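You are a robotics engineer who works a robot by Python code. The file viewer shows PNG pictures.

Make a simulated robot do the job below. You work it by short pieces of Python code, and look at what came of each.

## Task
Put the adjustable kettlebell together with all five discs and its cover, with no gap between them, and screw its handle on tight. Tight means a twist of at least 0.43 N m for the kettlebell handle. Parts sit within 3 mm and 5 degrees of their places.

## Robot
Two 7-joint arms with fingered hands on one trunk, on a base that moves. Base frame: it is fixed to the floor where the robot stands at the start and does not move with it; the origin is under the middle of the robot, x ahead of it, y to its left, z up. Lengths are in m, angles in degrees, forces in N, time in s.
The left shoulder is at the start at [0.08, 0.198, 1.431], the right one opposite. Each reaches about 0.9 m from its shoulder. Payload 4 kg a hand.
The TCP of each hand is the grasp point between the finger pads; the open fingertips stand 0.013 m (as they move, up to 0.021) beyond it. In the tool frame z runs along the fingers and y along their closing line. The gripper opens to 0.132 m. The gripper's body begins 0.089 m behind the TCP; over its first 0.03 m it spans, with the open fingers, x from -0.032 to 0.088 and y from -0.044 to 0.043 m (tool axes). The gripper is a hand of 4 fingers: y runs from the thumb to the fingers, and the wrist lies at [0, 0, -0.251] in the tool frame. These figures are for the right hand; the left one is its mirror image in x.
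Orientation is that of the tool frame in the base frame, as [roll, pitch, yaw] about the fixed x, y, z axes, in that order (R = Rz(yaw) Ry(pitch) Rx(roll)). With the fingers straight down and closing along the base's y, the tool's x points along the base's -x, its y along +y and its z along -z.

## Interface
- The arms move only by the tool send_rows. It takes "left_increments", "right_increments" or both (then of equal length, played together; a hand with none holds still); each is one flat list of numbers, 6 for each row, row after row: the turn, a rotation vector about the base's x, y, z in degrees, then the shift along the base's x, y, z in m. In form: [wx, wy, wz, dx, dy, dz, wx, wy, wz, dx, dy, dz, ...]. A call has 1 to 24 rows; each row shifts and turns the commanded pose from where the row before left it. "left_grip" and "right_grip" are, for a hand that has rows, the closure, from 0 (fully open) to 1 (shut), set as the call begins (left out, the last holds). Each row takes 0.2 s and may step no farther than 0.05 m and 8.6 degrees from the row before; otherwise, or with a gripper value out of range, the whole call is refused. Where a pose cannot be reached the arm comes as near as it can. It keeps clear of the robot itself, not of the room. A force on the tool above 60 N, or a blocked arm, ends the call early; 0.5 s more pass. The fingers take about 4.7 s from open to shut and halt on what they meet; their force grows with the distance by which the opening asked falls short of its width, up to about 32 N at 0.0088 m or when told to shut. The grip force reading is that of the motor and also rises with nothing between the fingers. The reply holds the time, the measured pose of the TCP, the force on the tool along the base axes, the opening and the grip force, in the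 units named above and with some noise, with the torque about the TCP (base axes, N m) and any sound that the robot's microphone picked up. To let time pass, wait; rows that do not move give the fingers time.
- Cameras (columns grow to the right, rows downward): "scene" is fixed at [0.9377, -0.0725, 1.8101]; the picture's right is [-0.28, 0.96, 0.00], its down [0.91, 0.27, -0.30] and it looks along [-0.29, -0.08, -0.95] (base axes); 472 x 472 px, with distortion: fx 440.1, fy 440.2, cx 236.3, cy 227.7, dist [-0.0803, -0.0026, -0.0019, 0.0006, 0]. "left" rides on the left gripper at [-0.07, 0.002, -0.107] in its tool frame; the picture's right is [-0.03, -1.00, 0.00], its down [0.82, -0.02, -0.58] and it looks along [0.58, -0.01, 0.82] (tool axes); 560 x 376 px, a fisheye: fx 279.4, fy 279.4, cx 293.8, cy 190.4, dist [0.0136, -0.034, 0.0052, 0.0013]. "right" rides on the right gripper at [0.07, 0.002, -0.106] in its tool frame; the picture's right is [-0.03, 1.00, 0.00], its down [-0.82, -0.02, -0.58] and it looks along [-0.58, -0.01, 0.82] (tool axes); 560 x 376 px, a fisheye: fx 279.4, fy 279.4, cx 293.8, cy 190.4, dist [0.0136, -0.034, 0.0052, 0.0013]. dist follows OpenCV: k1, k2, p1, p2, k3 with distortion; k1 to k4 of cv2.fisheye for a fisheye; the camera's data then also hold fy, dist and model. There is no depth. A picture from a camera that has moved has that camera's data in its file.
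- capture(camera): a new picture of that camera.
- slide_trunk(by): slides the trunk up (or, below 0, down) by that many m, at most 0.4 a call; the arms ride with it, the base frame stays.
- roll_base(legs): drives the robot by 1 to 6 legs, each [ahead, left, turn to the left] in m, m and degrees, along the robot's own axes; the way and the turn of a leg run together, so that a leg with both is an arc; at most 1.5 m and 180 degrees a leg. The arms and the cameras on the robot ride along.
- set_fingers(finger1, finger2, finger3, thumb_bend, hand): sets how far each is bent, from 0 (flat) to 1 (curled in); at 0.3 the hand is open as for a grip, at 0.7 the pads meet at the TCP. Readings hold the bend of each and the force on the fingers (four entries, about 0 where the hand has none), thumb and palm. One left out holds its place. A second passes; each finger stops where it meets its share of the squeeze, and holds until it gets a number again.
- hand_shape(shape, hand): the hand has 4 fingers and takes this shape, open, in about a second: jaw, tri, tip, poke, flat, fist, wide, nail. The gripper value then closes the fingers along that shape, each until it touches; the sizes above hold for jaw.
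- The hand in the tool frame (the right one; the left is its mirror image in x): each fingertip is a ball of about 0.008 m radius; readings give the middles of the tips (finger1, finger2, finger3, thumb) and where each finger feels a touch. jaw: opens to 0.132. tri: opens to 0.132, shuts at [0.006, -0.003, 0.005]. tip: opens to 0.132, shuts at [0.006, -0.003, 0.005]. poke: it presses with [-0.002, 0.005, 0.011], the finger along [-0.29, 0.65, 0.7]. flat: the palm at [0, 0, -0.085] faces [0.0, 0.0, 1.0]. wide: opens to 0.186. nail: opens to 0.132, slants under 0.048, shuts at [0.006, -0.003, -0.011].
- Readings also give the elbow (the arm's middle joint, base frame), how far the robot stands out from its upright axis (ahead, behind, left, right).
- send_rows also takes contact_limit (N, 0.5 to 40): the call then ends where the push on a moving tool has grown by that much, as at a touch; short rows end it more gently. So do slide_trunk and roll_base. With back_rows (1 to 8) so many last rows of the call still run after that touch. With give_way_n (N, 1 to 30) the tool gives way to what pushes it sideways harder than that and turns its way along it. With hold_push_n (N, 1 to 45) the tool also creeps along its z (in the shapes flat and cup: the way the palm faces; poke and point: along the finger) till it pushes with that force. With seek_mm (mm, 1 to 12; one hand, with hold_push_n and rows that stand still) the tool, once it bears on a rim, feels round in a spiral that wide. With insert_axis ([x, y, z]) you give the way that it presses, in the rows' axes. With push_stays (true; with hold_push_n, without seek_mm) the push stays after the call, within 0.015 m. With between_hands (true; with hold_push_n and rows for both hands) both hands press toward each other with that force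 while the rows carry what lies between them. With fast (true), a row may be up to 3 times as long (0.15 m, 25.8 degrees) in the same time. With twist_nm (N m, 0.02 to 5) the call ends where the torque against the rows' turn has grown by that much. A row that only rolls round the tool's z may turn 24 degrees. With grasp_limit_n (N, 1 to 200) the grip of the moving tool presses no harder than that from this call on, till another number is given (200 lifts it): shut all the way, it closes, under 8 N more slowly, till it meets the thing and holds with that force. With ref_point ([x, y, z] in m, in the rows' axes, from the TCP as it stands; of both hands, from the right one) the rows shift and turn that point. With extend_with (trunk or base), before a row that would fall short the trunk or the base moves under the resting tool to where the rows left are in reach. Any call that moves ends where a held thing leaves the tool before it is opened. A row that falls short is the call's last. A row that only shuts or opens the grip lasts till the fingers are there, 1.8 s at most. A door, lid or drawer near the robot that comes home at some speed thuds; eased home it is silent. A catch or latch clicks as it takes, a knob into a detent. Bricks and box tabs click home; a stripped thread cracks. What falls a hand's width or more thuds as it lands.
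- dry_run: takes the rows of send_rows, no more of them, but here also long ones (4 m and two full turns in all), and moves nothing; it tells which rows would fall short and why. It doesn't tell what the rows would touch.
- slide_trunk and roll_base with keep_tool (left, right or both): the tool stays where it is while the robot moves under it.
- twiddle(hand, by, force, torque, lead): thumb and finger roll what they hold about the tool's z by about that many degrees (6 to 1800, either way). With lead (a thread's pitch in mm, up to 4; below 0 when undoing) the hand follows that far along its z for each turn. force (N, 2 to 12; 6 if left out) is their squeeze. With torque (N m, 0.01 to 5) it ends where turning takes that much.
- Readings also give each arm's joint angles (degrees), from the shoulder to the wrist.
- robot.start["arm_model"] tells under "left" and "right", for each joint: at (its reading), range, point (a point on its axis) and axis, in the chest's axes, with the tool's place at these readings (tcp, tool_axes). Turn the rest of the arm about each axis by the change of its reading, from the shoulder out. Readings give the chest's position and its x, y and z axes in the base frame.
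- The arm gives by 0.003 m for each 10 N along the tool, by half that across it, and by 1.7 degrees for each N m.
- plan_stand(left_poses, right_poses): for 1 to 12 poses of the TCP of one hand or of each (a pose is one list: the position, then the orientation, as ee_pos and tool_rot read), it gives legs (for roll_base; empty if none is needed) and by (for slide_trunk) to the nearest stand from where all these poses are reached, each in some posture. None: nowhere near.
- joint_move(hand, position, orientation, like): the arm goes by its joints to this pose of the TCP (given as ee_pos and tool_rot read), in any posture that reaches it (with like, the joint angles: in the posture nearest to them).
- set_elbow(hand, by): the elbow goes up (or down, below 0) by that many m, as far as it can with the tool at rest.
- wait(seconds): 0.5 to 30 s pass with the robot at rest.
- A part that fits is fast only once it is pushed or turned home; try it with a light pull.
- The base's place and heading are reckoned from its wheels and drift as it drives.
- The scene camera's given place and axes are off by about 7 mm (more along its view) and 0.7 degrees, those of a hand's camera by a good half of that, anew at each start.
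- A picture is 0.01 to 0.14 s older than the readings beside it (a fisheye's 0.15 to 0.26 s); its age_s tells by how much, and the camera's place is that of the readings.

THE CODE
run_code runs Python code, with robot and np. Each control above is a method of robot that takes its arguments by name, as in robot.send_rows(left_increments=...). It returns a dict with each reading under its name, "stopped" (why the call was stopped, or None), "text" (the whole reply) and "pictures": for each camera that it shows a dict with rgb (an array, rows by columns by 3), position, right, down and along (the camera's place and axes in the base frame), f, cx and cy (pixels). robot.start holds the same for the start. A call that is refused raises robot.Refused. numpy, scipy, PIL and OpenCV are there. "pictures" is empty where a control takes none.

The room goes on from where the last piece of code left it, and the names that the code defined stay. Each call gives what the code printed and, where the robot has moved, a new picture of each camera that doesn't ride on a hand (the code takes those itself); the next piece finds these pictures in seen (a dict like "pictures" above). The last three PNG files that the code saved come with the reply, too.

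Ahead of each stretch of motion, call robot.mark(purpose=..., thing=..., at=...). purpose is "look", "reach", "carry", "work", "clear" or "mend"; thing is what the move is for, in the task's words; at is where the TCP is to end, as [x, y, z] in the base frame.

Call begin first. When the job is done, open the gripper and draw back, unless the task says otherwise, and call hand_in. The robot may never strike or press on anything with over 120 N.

Request:
begin()

```text
The code runs in /workdir/runs/start0.
time: 0.0
left_ee_pos: [0.5598, 0.1033, 0.9873]
left_tool_rot: [-180.0, -0.1, 179.9]
left_ft_force: [-0.4, 0.0, -0.5]
left_ft_torque: [0.03, 0.0, 0.01]
left_finger_gap: 0.1319
left_grip_force: 0.1
left_shape: jaw
left_bend: [0.3, 0.3, 0.3, 0.3]
left_finger forces: [0.1, 0.0, 0.0, 0.1, 0.0, 0.0]
left_fingertips: [[-0.0181, 0.0737, 0.005], [0.0185, 0.0736, 0.0053], [0.0183, -0.0737, 0.0051], [-0.0173, -0.0742, 0.0047]]
left_joint angles: [-11.1, 28.0, 1.2, 83.8, 119.4, 148.5, -139.5]
left_elbow: [0.2658, 0.1599, 1.153]
right_ee_pos: [0.3793, -0.2592, 1.0382]
right_tool_rot: [-179.9, 0.0, 180.0]
right_ft_force: [0.0, -0.2, 0.7]
right_ft_torque: [-0.01, -0.01, -0.01]
right_finger_gap: 0.1317
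right_grip_force: 0.1
right_shape: jaw
right_bend: [0.3, 0.3, 0.3, 0.3]
right_finger forces: [0.1, 0.1, 0.0, 0.1, 0.0, 0.0]
right_fingertips: [[0.0176, 0.0737, 0.0055], [-0.0176, 0.0737, 0.0049], [-0.0182, -0.0744, 0.0051], [0.0178, -0.0734, 0.0046]]
right_joint angles: [11.6, -40.0, 73.9, 83.5, 108.3, 161.3, 6.6]
right_elbow: [0.0962, -0.2021, 1.1816]
trunk travel left (down, up): [-0.84, 0.0]
robot x, y, heading: [0.0021, -0.0011, 0.2]
stands out: [0.655, 0.275, 0.277, 0.342]
chest position: [0.0027, -0.001, 1.4296]
chest axes: [[1.0, 0.0, -0.002], [0.0, 1.0, 0.0004], [0.002, -0.0004, 1.0]]
at 0 s; pictures: scene
```

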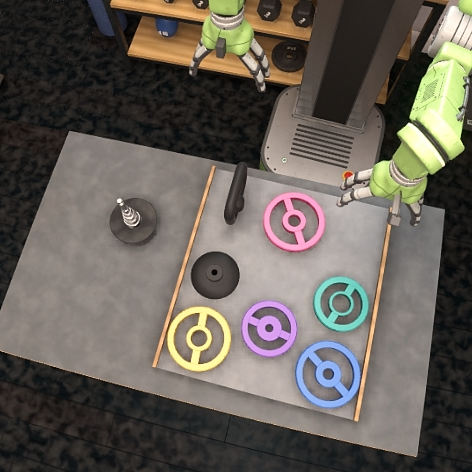

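```python
from PIL import Image
import cv2
print(robot.start.keys())
for k,v in robot.start.items():
    if k not in('pictures','text'): print(k,v)
p=robot.start['pictures']['scene']
print({k:v for k,v in p.items() if k!='rgb'})
Image.fromarray(p['rgb']).resize((1416,1416),Image.LANCZOS).save('s.png')
for c in ['left','right']:
    r=robot.capture(camera=c)
    q=r['pictures'][c]
    print({k:v for k,v in q.items() if k!='rgb'})
    Image.fromarray(q['rgb']).resize((1120,752),Image.LANCZOS).save(c+'.png')
```

```text
dict_keys(['stopped', 'text', 'time', 'left_ee_pos', 'left_tool_rot', 'left_ft_force', 'left_ft_torque', 'left_finger_gap', 'left_grip_force', 'left_shape', 'left_bend', 'left_finger forces', 'left_fingertips', 'left_joint angles', 'left_elbow', 'right_ee_pos', 'right_tool_rot', 'right_ft_force', 'right_ft_torque', 'right_finger_gap', 'right_grip_force', 'right_shape', 'right_bend', 'right_finger forces', 'right_fingertips', 'right_joint angles', 'right_elbow', 'trunk travel left (down, up)', 'robot x, y, heading', 'stands out', 'chest position', 'chest axes', 'pictures', 'arm_model'])
stopped None
time 0.0
left_ee_pos [0.5598, 0.1033, 0.9873]
left_tool_rot [-180.0, -0.1, 179.9]
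left_ft_force [-0.4, 0.0, -0.5]
left_ft_torque [0.03, 0.0, 0.01]
left_finger_gap 0.1319
left_grip_force 0.1
left_shape jaw
left_bend [0.3, 0.3, 0.3, 0.3]
left_finger forces [0.1, 0.0, 0.0, 0.1, 0.0, 0.0]
left_fingertips [[-0.0181, 0.0737, 0.005], [0.0185, 0.0736, 0.0053], [0.0183, -0.0737, 0.0051], [-0.0173, -0.0742, 0.0047]]
left_joint angles [-11.1, 28.0, 1.2, 83.8, 119.4, 148.5, -139.5]
left_elbow [0.2658, 0.1599, 1.153]
right_ee_pos [0.3793, -0.2592, 1.0382]
right_tool_rot [-179.9, 0.0, 180.0]
right_ft_force [0.0, -0.2, 0.7]
right_ft_torque [-0.01, -0.01, -0.01]
right_finger_gap 0.1317
right_grip_force 0.1
right_shape jaw
right_bend [0.3, 0.3, 0.3, 0.3]
right_finger forces [0.1, 0.1, 0.0, 0.1, 0.0, 0.0]
right_fingertips [[0.0176, 0.0737, 0.0055], [-0.0176, 0.0737, 0.0049], [-0.0182, -0.0744, 0.0051], [0.0178, -0.0734, 0.0046]]
right_joint angles [11.6, -40.0, 73.9, 83.5, 108.3, 161.3, 6.6]
right_elbow [0.0962, -0.2021, 1.1816]
trunk travel left (down, up) [-0.84, 0.0]
robot x, y, heading [0.0021, -0.0011, 0.2]
stands out [0.655, 0.275, 0.277, 0.342]
chest position [0.0027, -0.001, 1.4296]
chest axes [[1.0, 0.0, -0.002], [0.0, 1.0, 0.0004], [0.002, -0.0004, 1.0]]
arm_model {'left': {'at': [-11.14, 27.99, 1.15, 83.83, 119.38, 148.54, -139.48], 'range': [[-107.0, 107.0], [-66.0, 124.0], [-26.0, 95.0], [2.0, 147.0], [-164.0, 164.0], [-164.0, 164.0], [-172.0, 172.0]], 'point': [[0.0769, 0.1981, 0.1003], [0.0771, 0.1981, 0.0002], [0.1547, 0.1828, -0.1479], [0.2661, 0.1609, -0.2768], [0.3681, 0.1408, -0.2717], [0.5554, 0.1039, -0.1903], [0.5556, 0.1039, -0.2603]], 'axis': [[-0.002, 0.0004, 1.0], [-0.1932, -0.9812, 0.0], [-0.1932, -0.9812, 0.0], [-0.1932, -0.9812, 0.0], [-0.9025, 0.1777, -0.3922], [-0.6597, 0.5629, 0.4979], [-0.003, 0.0004, 1.0]], 'slides': [False, False, False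, False, False, False, False], 'tcp': [0.5561, 0.1038, -0.4416], 'tool_axes': [[-1.0, 0.0, -0.003], [0.0, 1.0, -0.0004], [0.003, -0.0004, -1.0]]}, 'right': {'at': [11.63, -39.95, 73.94, 83.51, 108.26, 161.29, 6.62], 'range': [[-107.0, 107.0], [-66.0, 124.0], [-26.0, 95.0], [2.0, 147.0], [-164.0, 164.0], [-164.0, 164.0], [-172.0, 172.0]], 'point': [[0.0769, -0.1969, 0.1004], [0.0771, -0.197, 0.0004], [-0.0283, -0.1753, -0.1286], [0.0932, -0.2003, -0.2474], [0.1943, -0.2211, -0.2341], [0.3743, -0.2582, -0.138], [0.3746, -0.2582, -0.208]], 'axis': [[0.002, -0.0004, -1.0], [-0.2016, -0.9795, 0.0], [-0.2016, -0.9795, 0.0], [-0.2016, -0.9795, 0.0], [0.8679, -0.1787, 0.4634], [0.8621, 0.0996, -0.4969], [0.0039, -0.0003, -1.0]], 'slides': [False, False, False, False, False, False, False], 'tcp': [0.3753, -0.2582, -0.3893], 'tool_axes': [[-1.0, 0.0001, -0.0039], [0.0001, 1.0, -0.0003], [0.0039, -0.0003, -1.0]]}}
{'position': array([ 0.9377, -0.0725,  1.8101]), 'right': array([-0.283 ,  0.9591,  0.    ]), 'down': array([ 0.9149,  0.27  , -0.3001]), 'along': array([-0.2878, -0.0849, -0.9539]), 'f': 440.1, 'cx': 236.3, 'cy': 227.7, 'fy': 440.2, 'dist': array([-0.0803, -0.0026, -0.0019,  0.0006,  0.    ]), 'model': 'radial', 'age_s': 0.067}
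{'position': array([0.6294, 0.1052, 1.093 ]), 'right': array([ 0.0241, -0.9997, -0.0012]), 'down': array([-0.8156, -0.0203,  0.5782]), 'along': array([-0.5782, -0.013 , -0.8158]), 'f': 279.4, 'cx': 293.8, 'cy': 190.4, 'fy': 279.4, 'dist': array([ 0.0136, -0.034 ,  0.0052,  0.0013]), 'model': 'fisheye', 'age_s': 0.184}
{'position': array([ 0.3098, -0.2567,  1.1467]), 'right': array([2.670e-02, 9.997e-01, 4.000e-04]), 'down': array([ 0.8158, -0.022 ,  0.578 ]), 'along': array([ 0.5777, -0.0151, -0.816 ]), 'f': 279.4, 'cx': 293.8, 'cy': 190.4, 'fy': 279.4, 'dist': array([ 0.0136, -0.034 ,  0.0052,  0.0013]), 'model': 'fisheye', 'age_s': 0.22}
at 0 s; pictures: s.png, left.png, right.png
```

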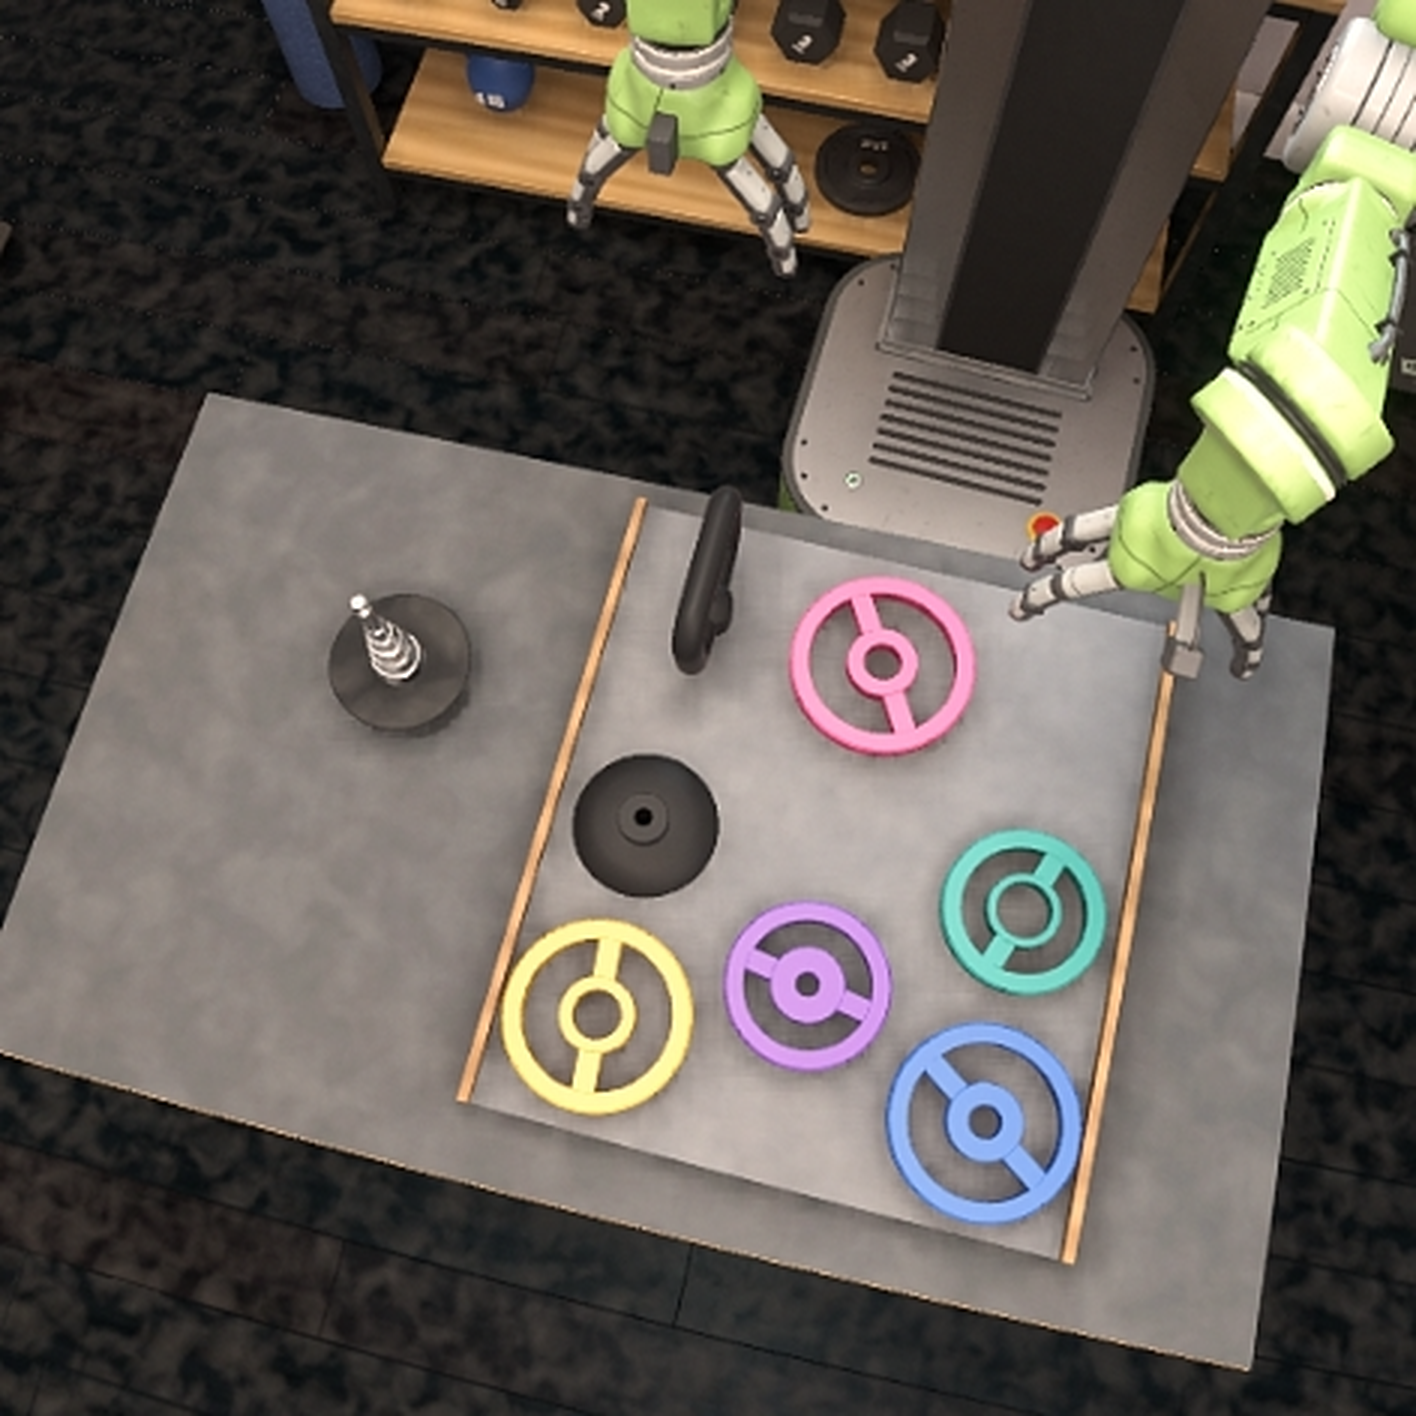

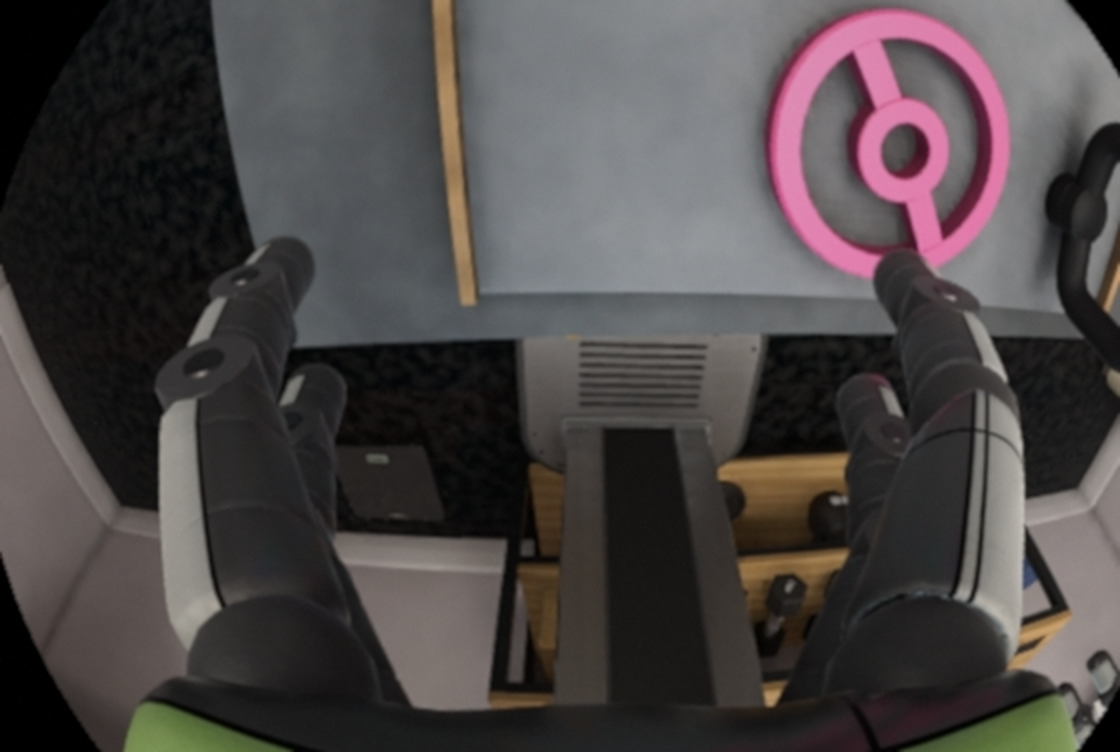

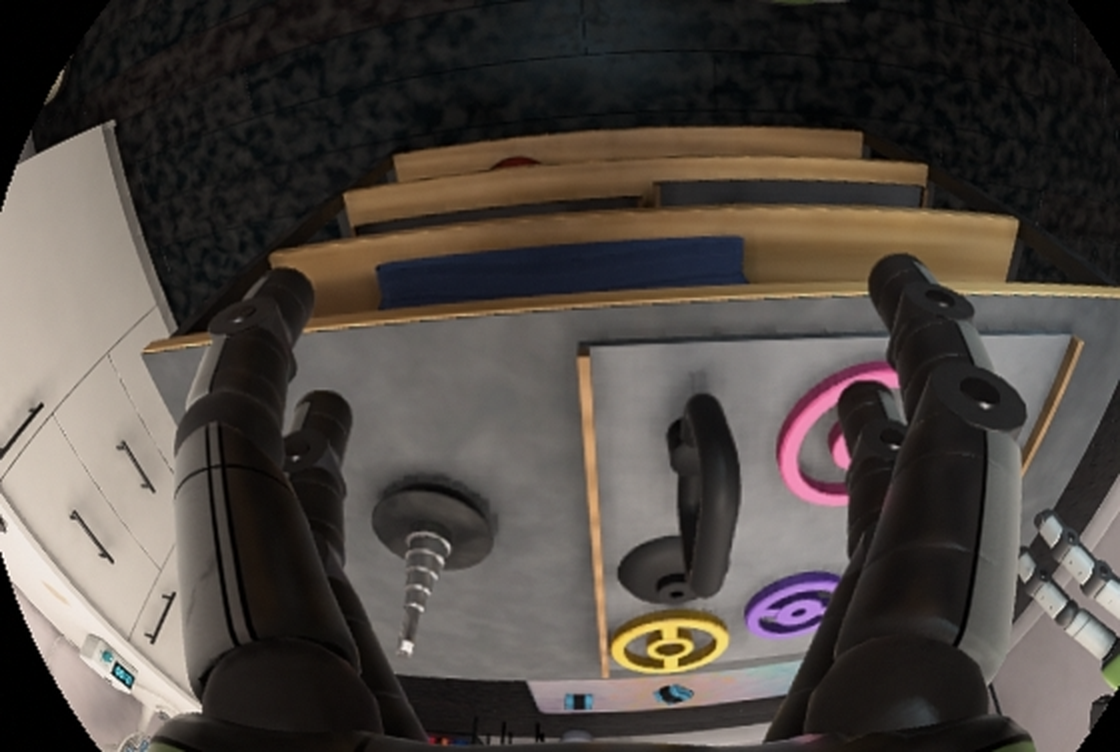

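```python
from scipy.spatial.transform import Rotation as Rot
from scipy.optimize import least_squares
def cap(c,n=6):
    qs=[robot.capture(camera=c)['pictures'][c] for i in range(n)]
    q=dict(qs[-1]); q['f32']=np.mean([a['rgb'].astype(np.float32) for a in qs],0)
    q['rgb']=np.clip(q['f32']+.5,0,255).astype(np.uint8)
    for k in('position','right','down','along'): q[k]=np.mean([a[k] for a in qs],0)
    return q
def KR(q):
    K=np.array([[q['f'],0,q['cx']],[0,q['fy'],q['cy']],[0,0,1.]])
    R=np.stack([q['right'],q['down'],q['along']],1)
    u,s,vt=np.linalg.svd(R)
    return K,u@vt
def proj(q,P):
    P=np.atleast_2d(np.array(P,float)); K,R=KR(q)
    C=(P-q['position'])@R
    d=np.array(q['dist'])
    if q['model']=='fisheye':
        r=np.hypot(C[:,0],C[:,1]); th=np.arctan2(r,C[:,2])
        td=th*(1+d[0]*th**2+d[1]*th**4+d[2]*th**6+d[3]*th**8)
        s=td/np.maximum(r,1e-12)
        return np.stack([K[0,0]*C[:,0]*s+K[0,2],K[1,1]*C[:,1]*s+K[1,2]],1)
    return cv2.projectPoints(C.reshape(-1,1,3),np.zeros(3),np.zeros(3),K,d)[0].reshape(-1,2)
def ray(q,uv):
    uv=np.atleast_2d(np.array(uv,float)); K,R=KR(q); d=np.array(q['dist'])
    if q['model']=='fisheye':
        x=(uv[:,0]-K[0,2])/K[0,0]; y=(uv[:,1]-K[1,2])/K[1,1]
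        td=np.hypot(x,y); th=td.copy()
        for i in range(30): th=td/(1+d[0]*th**2+d[1]*th**4+d[2]*th**6+d[3]*th**8)
        s=np.sin(th)/np.maximum(td,1e-12)
        v=np.stack([x*s,y*s,np.cos(th)],1)
    else:
        n=cv2.undistortPoints(uv.reshape(-1,1,2),K,d).reshape(-1,2)
        v=np.c_[n,np.ones(len(n))]; v/=np.linalg.norm(v,axis=1)[:,None]
    return v@R.T
def onz(q,uv,z):
    v=ray(q,uv); t=(z-q['position'][2])/v[:,2]
    return q['position']+v*t[:,None]
def tri(obs):
    A=np.zeros((3,3));b=np.zeros(3)
    for q,uv in obs:
        v=ray(q,uv)[0]; M=np.eye(3)-np.outer(v,v); A+=M;b+=M@q['position']
    X=np.linalg.solve(A,b)
    return X,[np.round(proj(q,X)[0]-uv,1) for q,uv in obs]
def crop(q,x0,y0,x1,y1,s,name,gamma=1.0,pts=None,grid=10):
    im=q['rgb'][y0:y1,x0:x1].astype(np.float32)/255
    im=(im**gamma*255).astype(np.uint8)
    im=cv2.resize(im,None,fx=s,fy=s,interpolation=cv2.INTER_CUBIC).copy()
    if grid:
        for x in range((x0//grid+1)*grid,x1,grid):
            X=int((x-x0+.5)*s); cv2.line(im,(X,0),(X,8),(255,255,0),1); cv2.putText(im,str(x),(X-12,20),0,.4,(255,255,0),1)
        for y in range((y0//grid+1)*grid,y1,grid):
            Y=int((y-y0+.5)*s); cv2.line(im,(0,Y),(8,Y),(255,255,0),1); cv2.putText(im,str(y),(10,Y+4),0,.4,(255,255,0),1)
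    if pts is not None:
        for u,v in pts:
            cv2.circle(im,(int((u-x0+.5)*s),int((v-y0+.5)*s)),1,(255,0,0),-1)
    Image.fromarray(im).save(name)
np.set_printoptions(precision=4,suppress=True,linewidth=150)
S0=cap('scene',10);L0=cap('left',10);R0=cap('right',10)
crop(S0,100,150,260,310,8,'s.png',.7)
crop(S0,160,180,390,420,6,'s2.png')
crop(R0,170,170,400,350,6,'right.png',.6)
```

```text
at 0 s; pictures: s.png, s2.png, right.png
```

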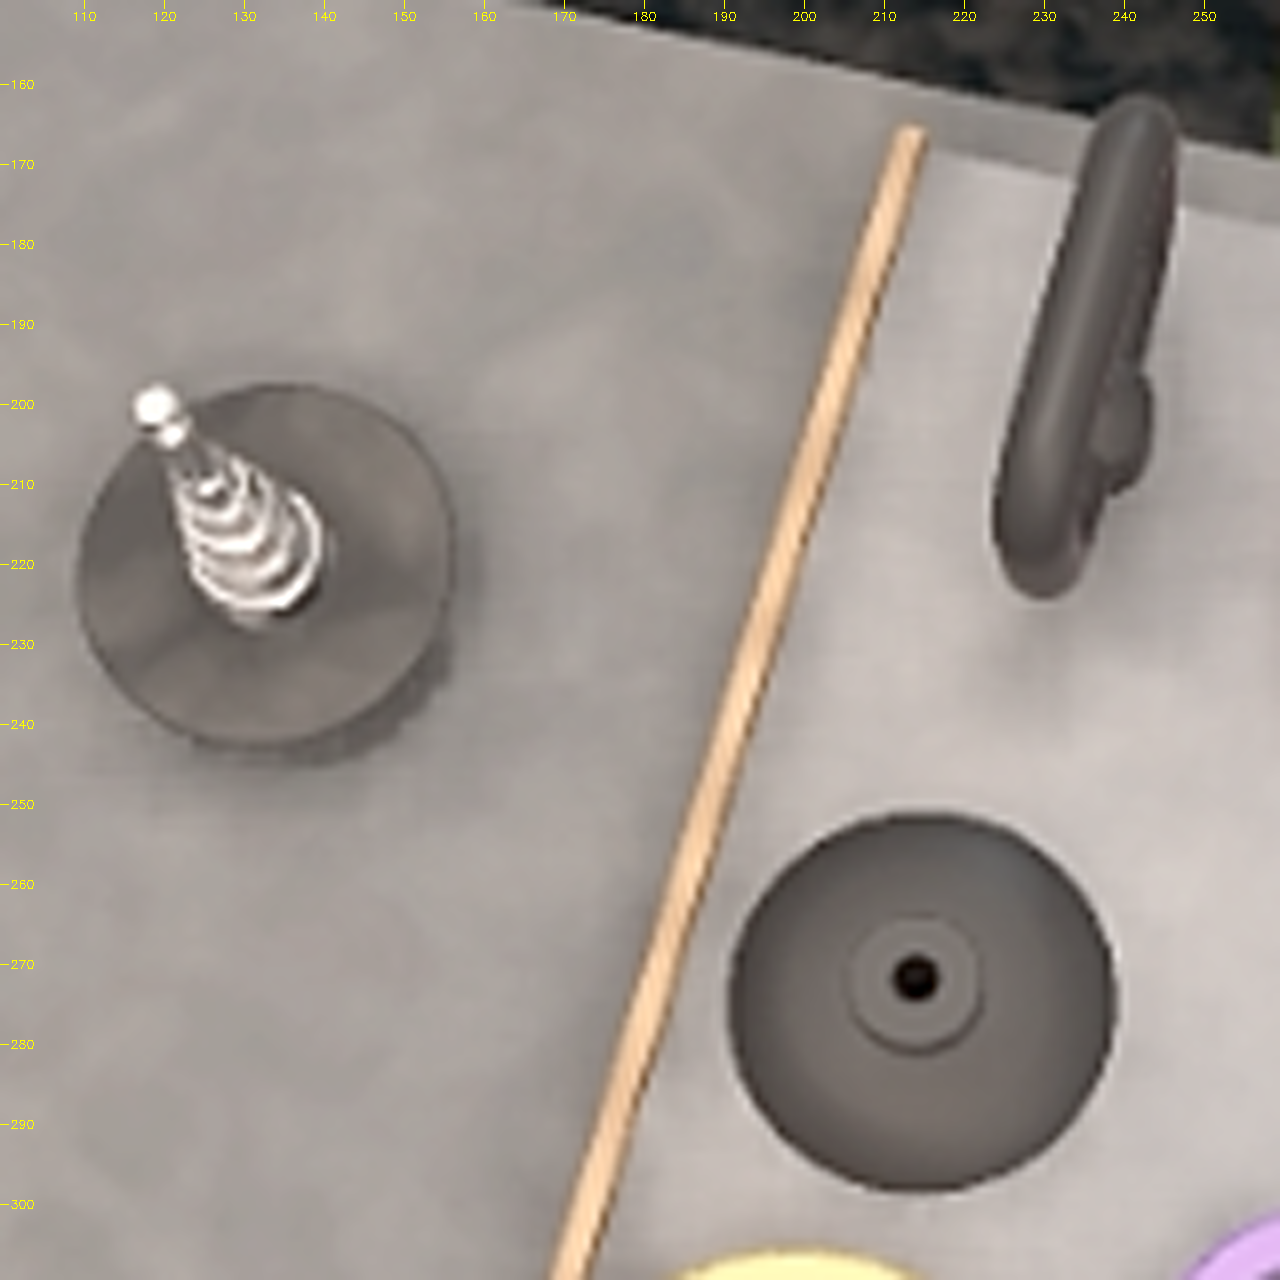

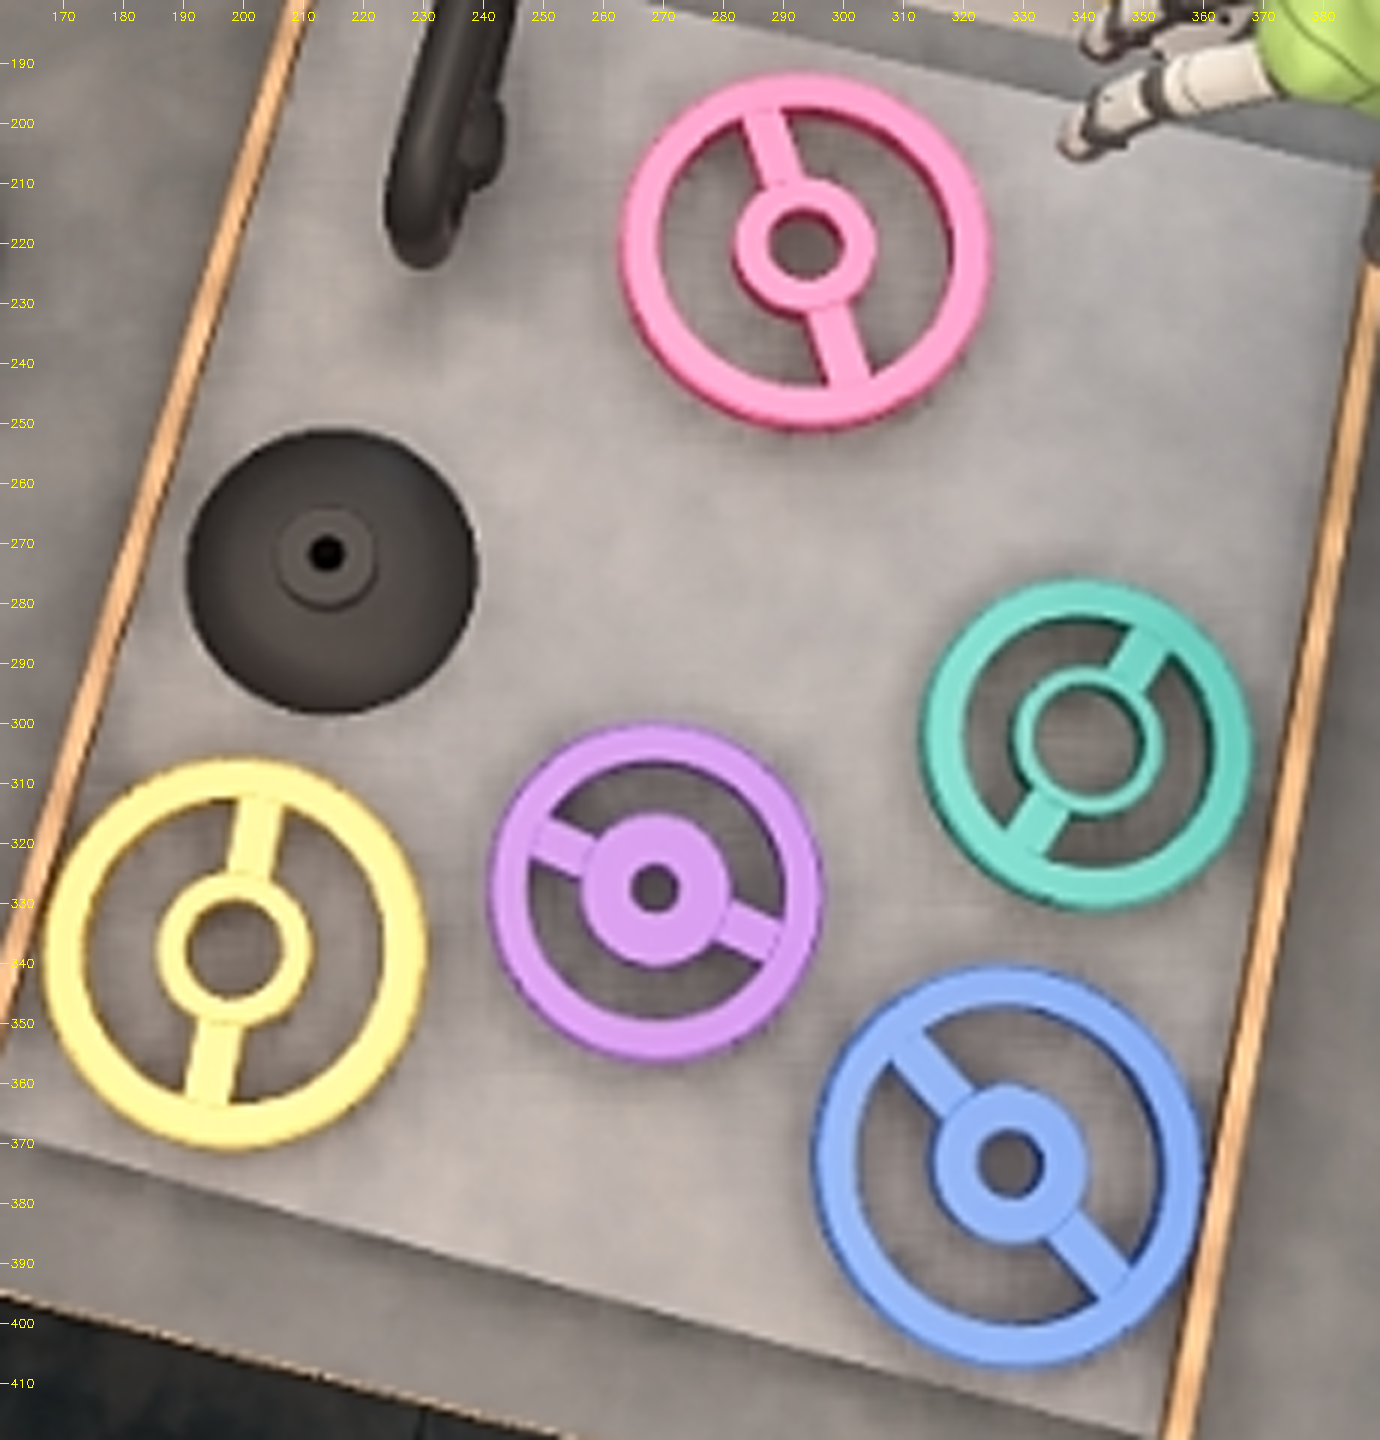

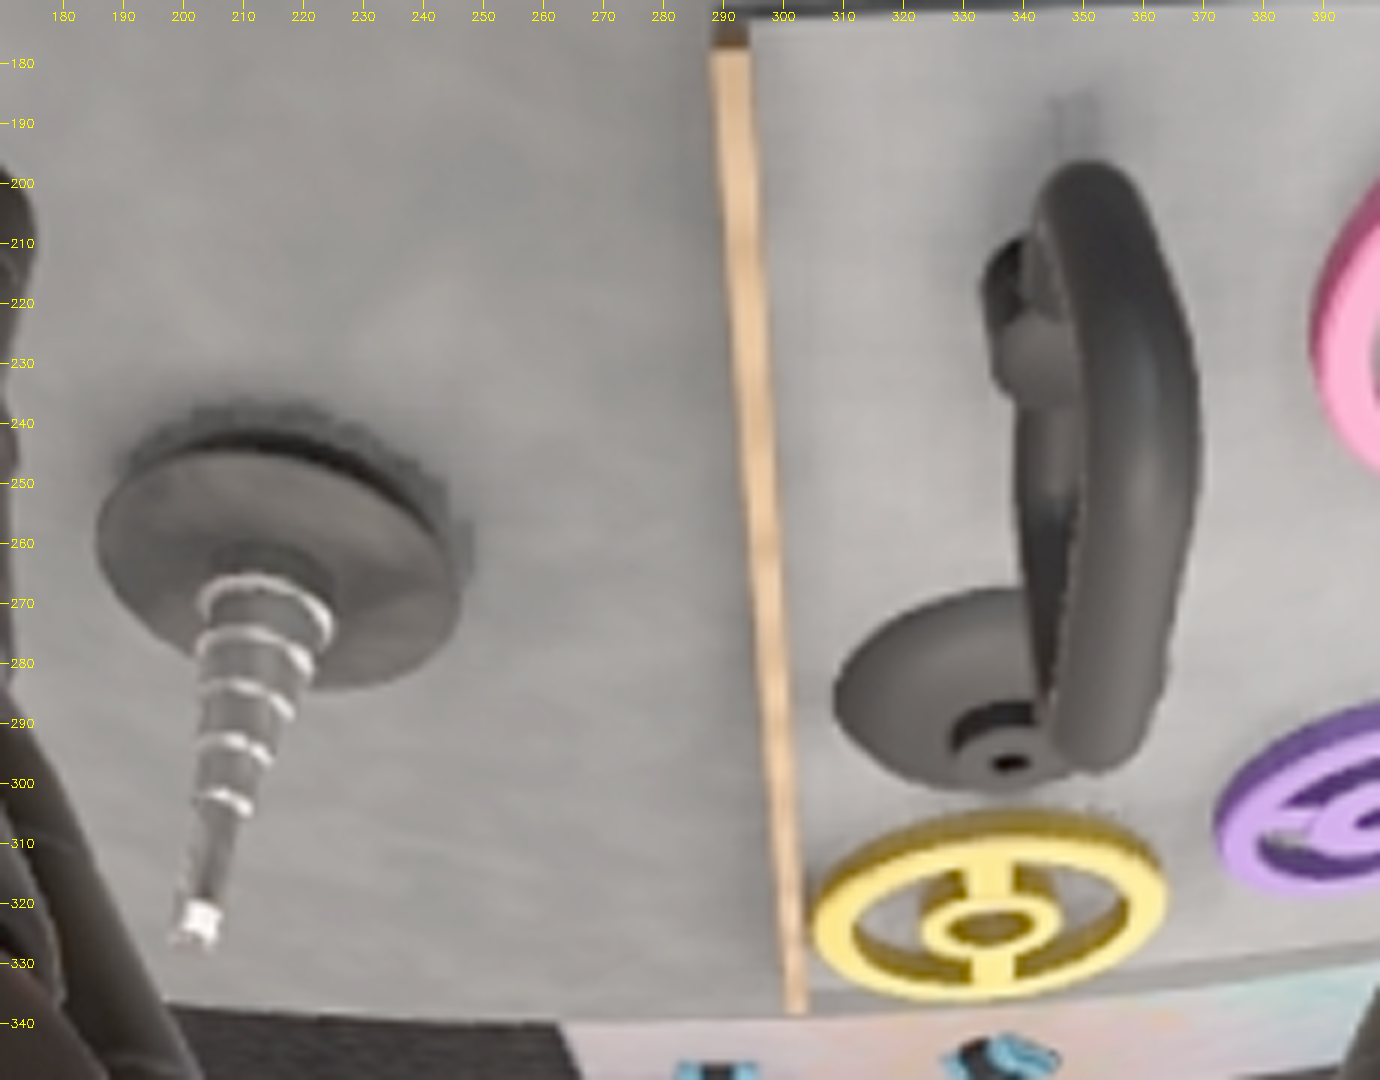

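```python
print('post top',tri([(S0,(118.8,200.2)),(R0,(202.3,323.6))]))
print('cover',tri([(S0,(213.8,271.7)),(R0,(337.7,296.6))]))
print('yellow',tri([(S0,(198.6,337.5)),(R0,(334.6,324.2))]))
print('pink',tri([(S0,(293.7,220.1)),(L0,(452.3,74.7))]))
print('base',tri([(S0,(132.5,220)),(R0,(216,263.5))]))
print('rail end',tri([(S0,(213.6,165.4)),(R0,(291,177.7))]))
print('rail far',tri([(S0,(154.7,366.7)),(R0,(302.2,338.2))]))
print('rail l',tri([(L0,(234,152)),(R0,(539,170))]))
crop(L0,370,0,560,200,7,'left.png',.6)
crop(R0,360,150,560,340,7,'right.png',.6)
```

```text
post top (array([ 0.6908, -0.4042,  0.9545]), [array([-1.1, -0.6]), array([ 1.6, -0.3])])
cover (array([ 0.7624, -0.1811,  0.8558]), [array([-2.2, -0.2]), array([ 2.5, -0.6])])
yellow (array([ 0.9071, -0.1723,  0.8411]), [array([-2.7, -0.3]), array([ 2.5, -0.5])])
pink (array([ 0.5977, -0.037 ,  0.8639]), [array([-0. , -0.1]), array([-0.1, -0.3])])
base (array([ 0.6923, -0.4041,  0.8291]), [array([-1.4, -0.7]), array([ 2. , -0.3])])
rail end (array([ 0.5078, -0.2613,  0.8365]), [array([-1.8, -0.3]), array([ 3.2, -0.7])])
rail far (array([ 0.9924, -0.246 ,  0.8355]), [array([-3.4, -0.8]), array([ 2.9, -0.6])])
rail l (array([0.4955, 0.1654, 0.84  ]), [array([-1.1,  1.4]), array([-0.9,  0.3])])
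at 0 s; pictures: left.png, right.png
```

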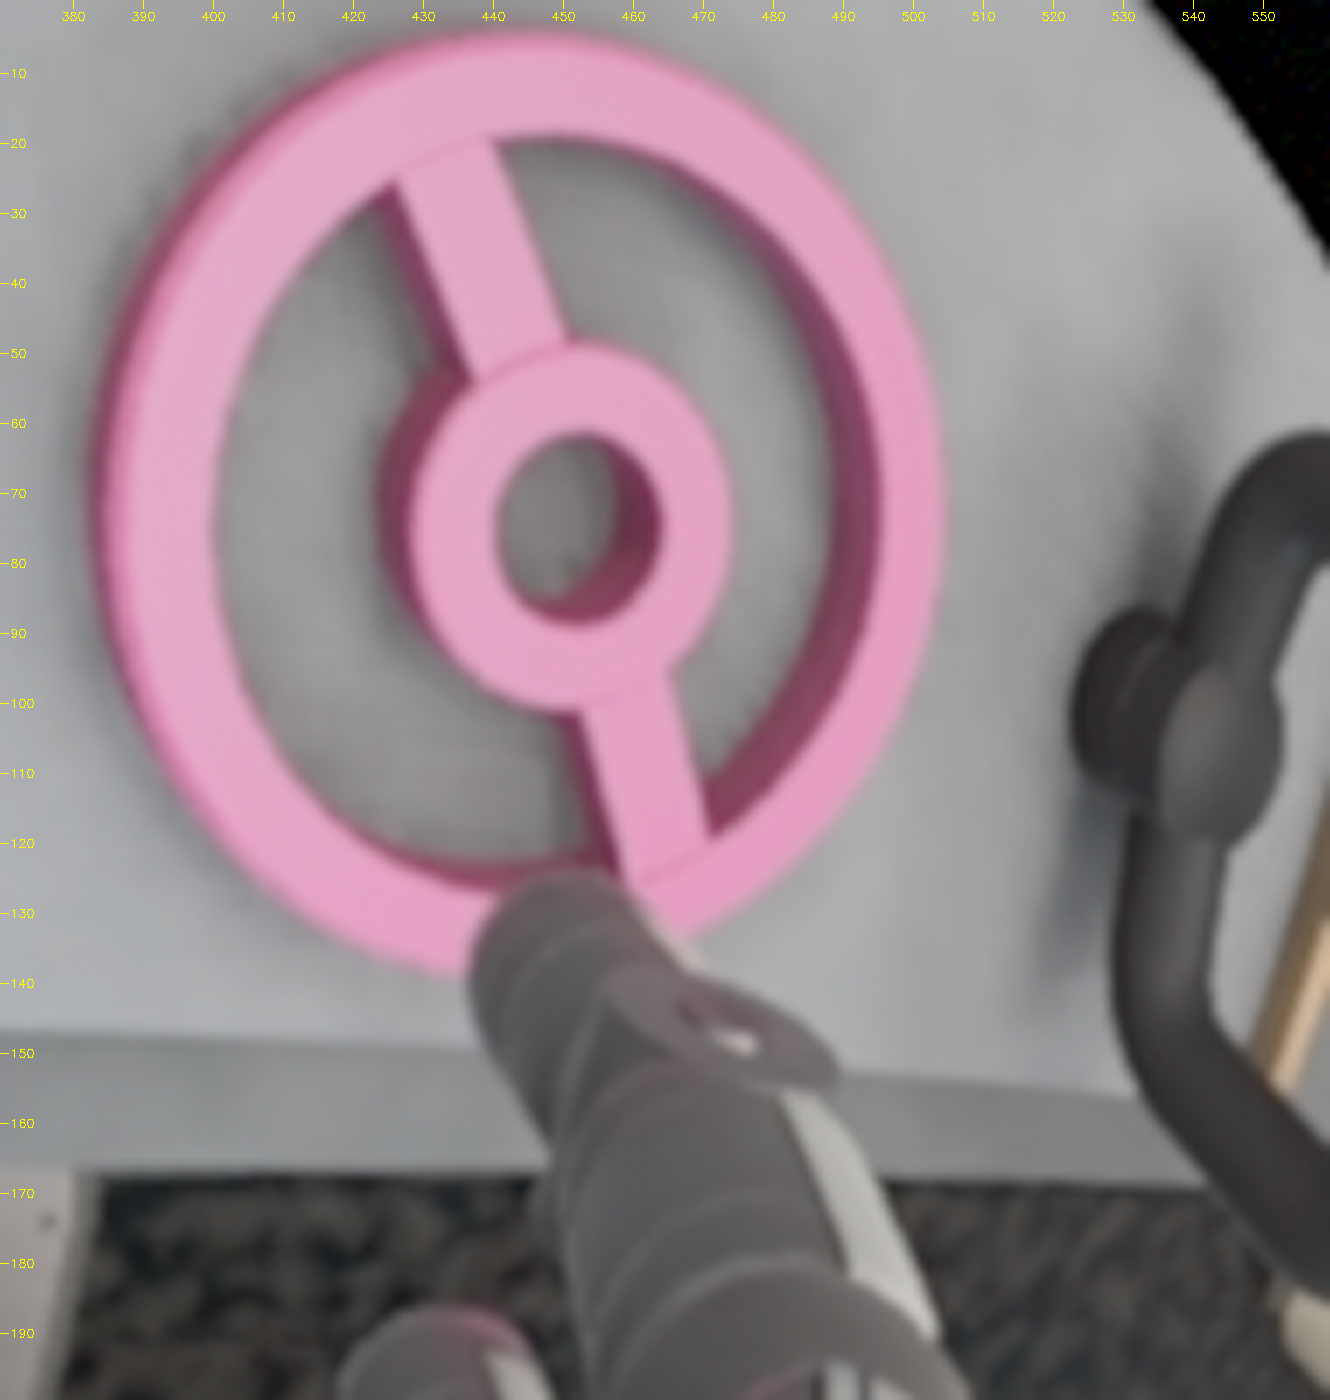

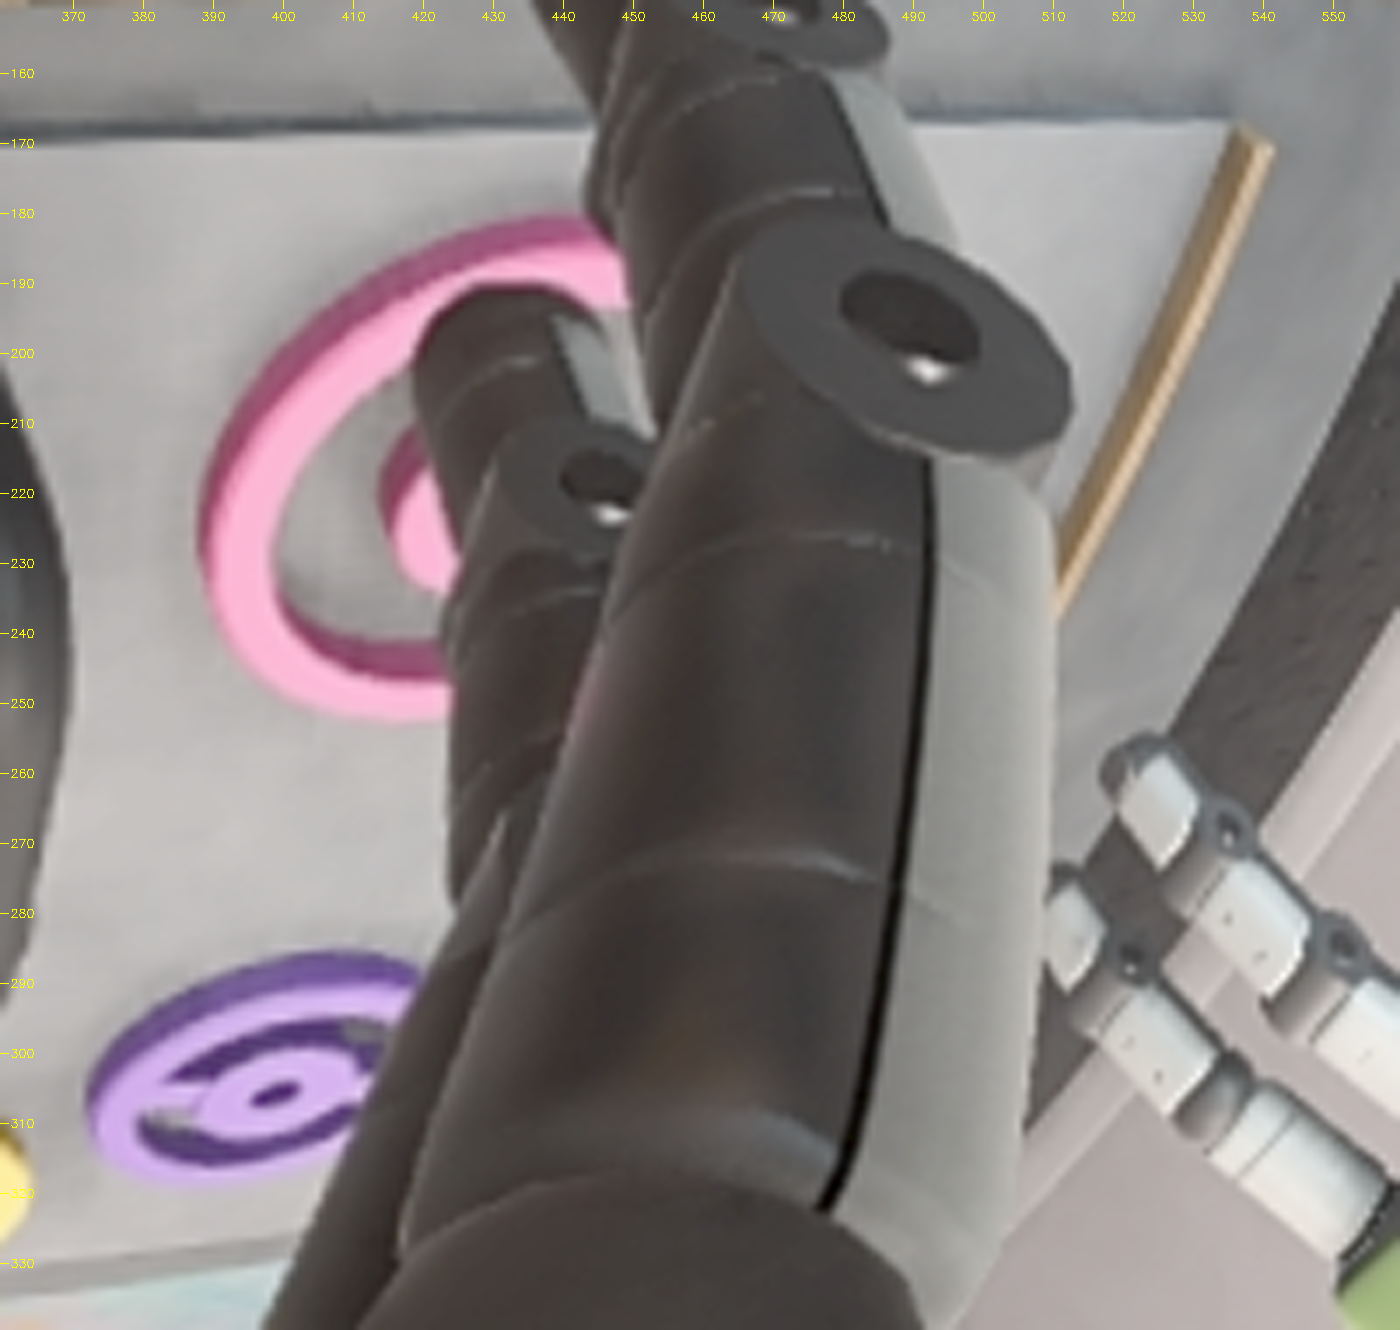

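```python
from scipy.ndimage import map_coordinates, gaussian_filter1d
def circ(c,r,z,ang):
    a=np.radians(ang); return np.c_[c[0]+r*np.cos(a),c[1]+r*np.sin(a),np.full(len(a),z)]
def samp(q,uv):
    return np.stack([map_coordinates(q['f32'][:,:,k],[uv[:,1],uv[:,0]],order=1,mode='nearest') for k in range(3)],1)
def edges(q,c,r,z,w,ang=np.arange(0,360,5),fn=None,sign=0,thr=3):
    out=[]
    rs=np.linspace(r-w,r+w,61)
    for a in ang:
        P=np.c_[c[0]+rs*np.cos(np.radians(a)),c[1]+rs*np.sin(np.radians(a)),np.full(len(rs),z)]
        uv=proj(q,P)
        H,W=q['rgb'].shape[:2]
        if uv.min()<1 or uv[:,0].max()>W-2 or uv[:,1].max()>H-2: continue
        st=np.linalg.norm(uv[-1]-uv[0])/60
        s=samp(q,uv)
        if fn is None:
            g=np.linalg.norm(gaussian_filter1d(s,.5/st,axis=0,order=1,mode='nearest'),axis=1)/st
        else:
            g=gaussian_filter1d(fn(s),.5/st,order=1,mode='nearest')/st
            g=np.abs(g) if sign==0 else g*sign
        i=np.argmax(g)
        if 1<i<59 and g[i]>thr: out.append(uv[i])
    return np.array(out)
def fitc(q,uv,z):
    P=onz(q,uv,z)[:,:2]; c=P.mean(0); r=np.linalg.norm(P-c,axis=1).mean()
    s=least_squares(lambda x:np.linalg.norm(P-x[:2],axis=1)-x[2],[*c,r],loss='cauchy',f_scale=.0004)
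    return s.x,np.median(abs(s.fun))
lum=lambda s:s.mean(1)
D={'green':((340.7,302.8),.060,.020),'yellow':((198.6,337.5),.071,.018),'pink':((293.7,220.1),.073,.0145),'blue':((327.8,373.3),.071,.012),'purple':((268.6,327.4),.061,.009)}
SE={}
for k,(uv,ro,ri) in D.items():
    c=onz(S0,uv,.84)[0]
    e1=edges(S0,c,ri,.84,.004,fn=lum,sign=1); e2=edges(S0,c,ro-.013,.84,.006,fn=lum,sign=1); e3=edges(S0,c,ro,.84,.006); e4=edges(S0,c,.028,.84,.004,fn=lum,sign=-1)
    SE[k]=(e1,e2,e3,e4)
    print(k,*[fitc(S0,e,.84)[0] for e in (e1,e4,e2,e3)])
def pose(r,h): return np.array(r[h+'_ee_pos']),Rot.from_euler('xyz',r[h+'_tool_rot'],degrees=True).as_matrix()
pts=[]
for h in('left','right'):
    p,R=pose(robot.start,h); pts+=list(p+np.array(robot.start[h+'_fingertips'])@R.T)
pts=np.array(pts);print(proj(S0,pts))
crop(S0,180,40,290,110,10,'s.png',.7,proj(S0,pts))
crop(S0,330,160,440,240,10,'s2.png',.7,proj(S0,pts))
crop(R0,90,100,560,320,3,'right.png',.6,proj(R0,pts))
```

```text
green [0.7466 0.1121 0.0213] [0.7465 0.1122 0.0269] [0.7467 0.1121 0.047 ] [0.7468 0.1123 0.0596]
yellow [ 0.9066 -0.1667  0.0177] [ 0.9066 -0.1667  0.0272] [ 0.9066 -0.1668  0.0546] [ 0.9069 -0.1665  0.0684]
pink [ 0.5897 -0.0357  0.0148] [ 0.5896 -0.0358  0.0269] [ 0.5897 -0.0358  0.0578] [ 0.59   -0.0354  0.0709]
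blue [0.9009 0.1191 0.0121] [0.901  0.1191 0.0266] [0.9007 0.119  0.0553] [0.901  0.1192 0.0675]
purple [ 0.8429 -0.0273  0.0088] [ 0.843  -0.0271  0.0267] [ 0.843 -0.027  0.047] [ 0.8433 -0.027   0.0589]
[[406.4296 220.9352]
 [409.3564 204.5508]
 [339.1554 185.2464]
 [335.1831 200.7419]
 [262.3108  73.3791]
 [257.8542  86.755 ]
 [190.0794  70.312 ]
 [195.8684  56.8278]]
at 0 s; pictures: s.png, s2.png, right.png
```

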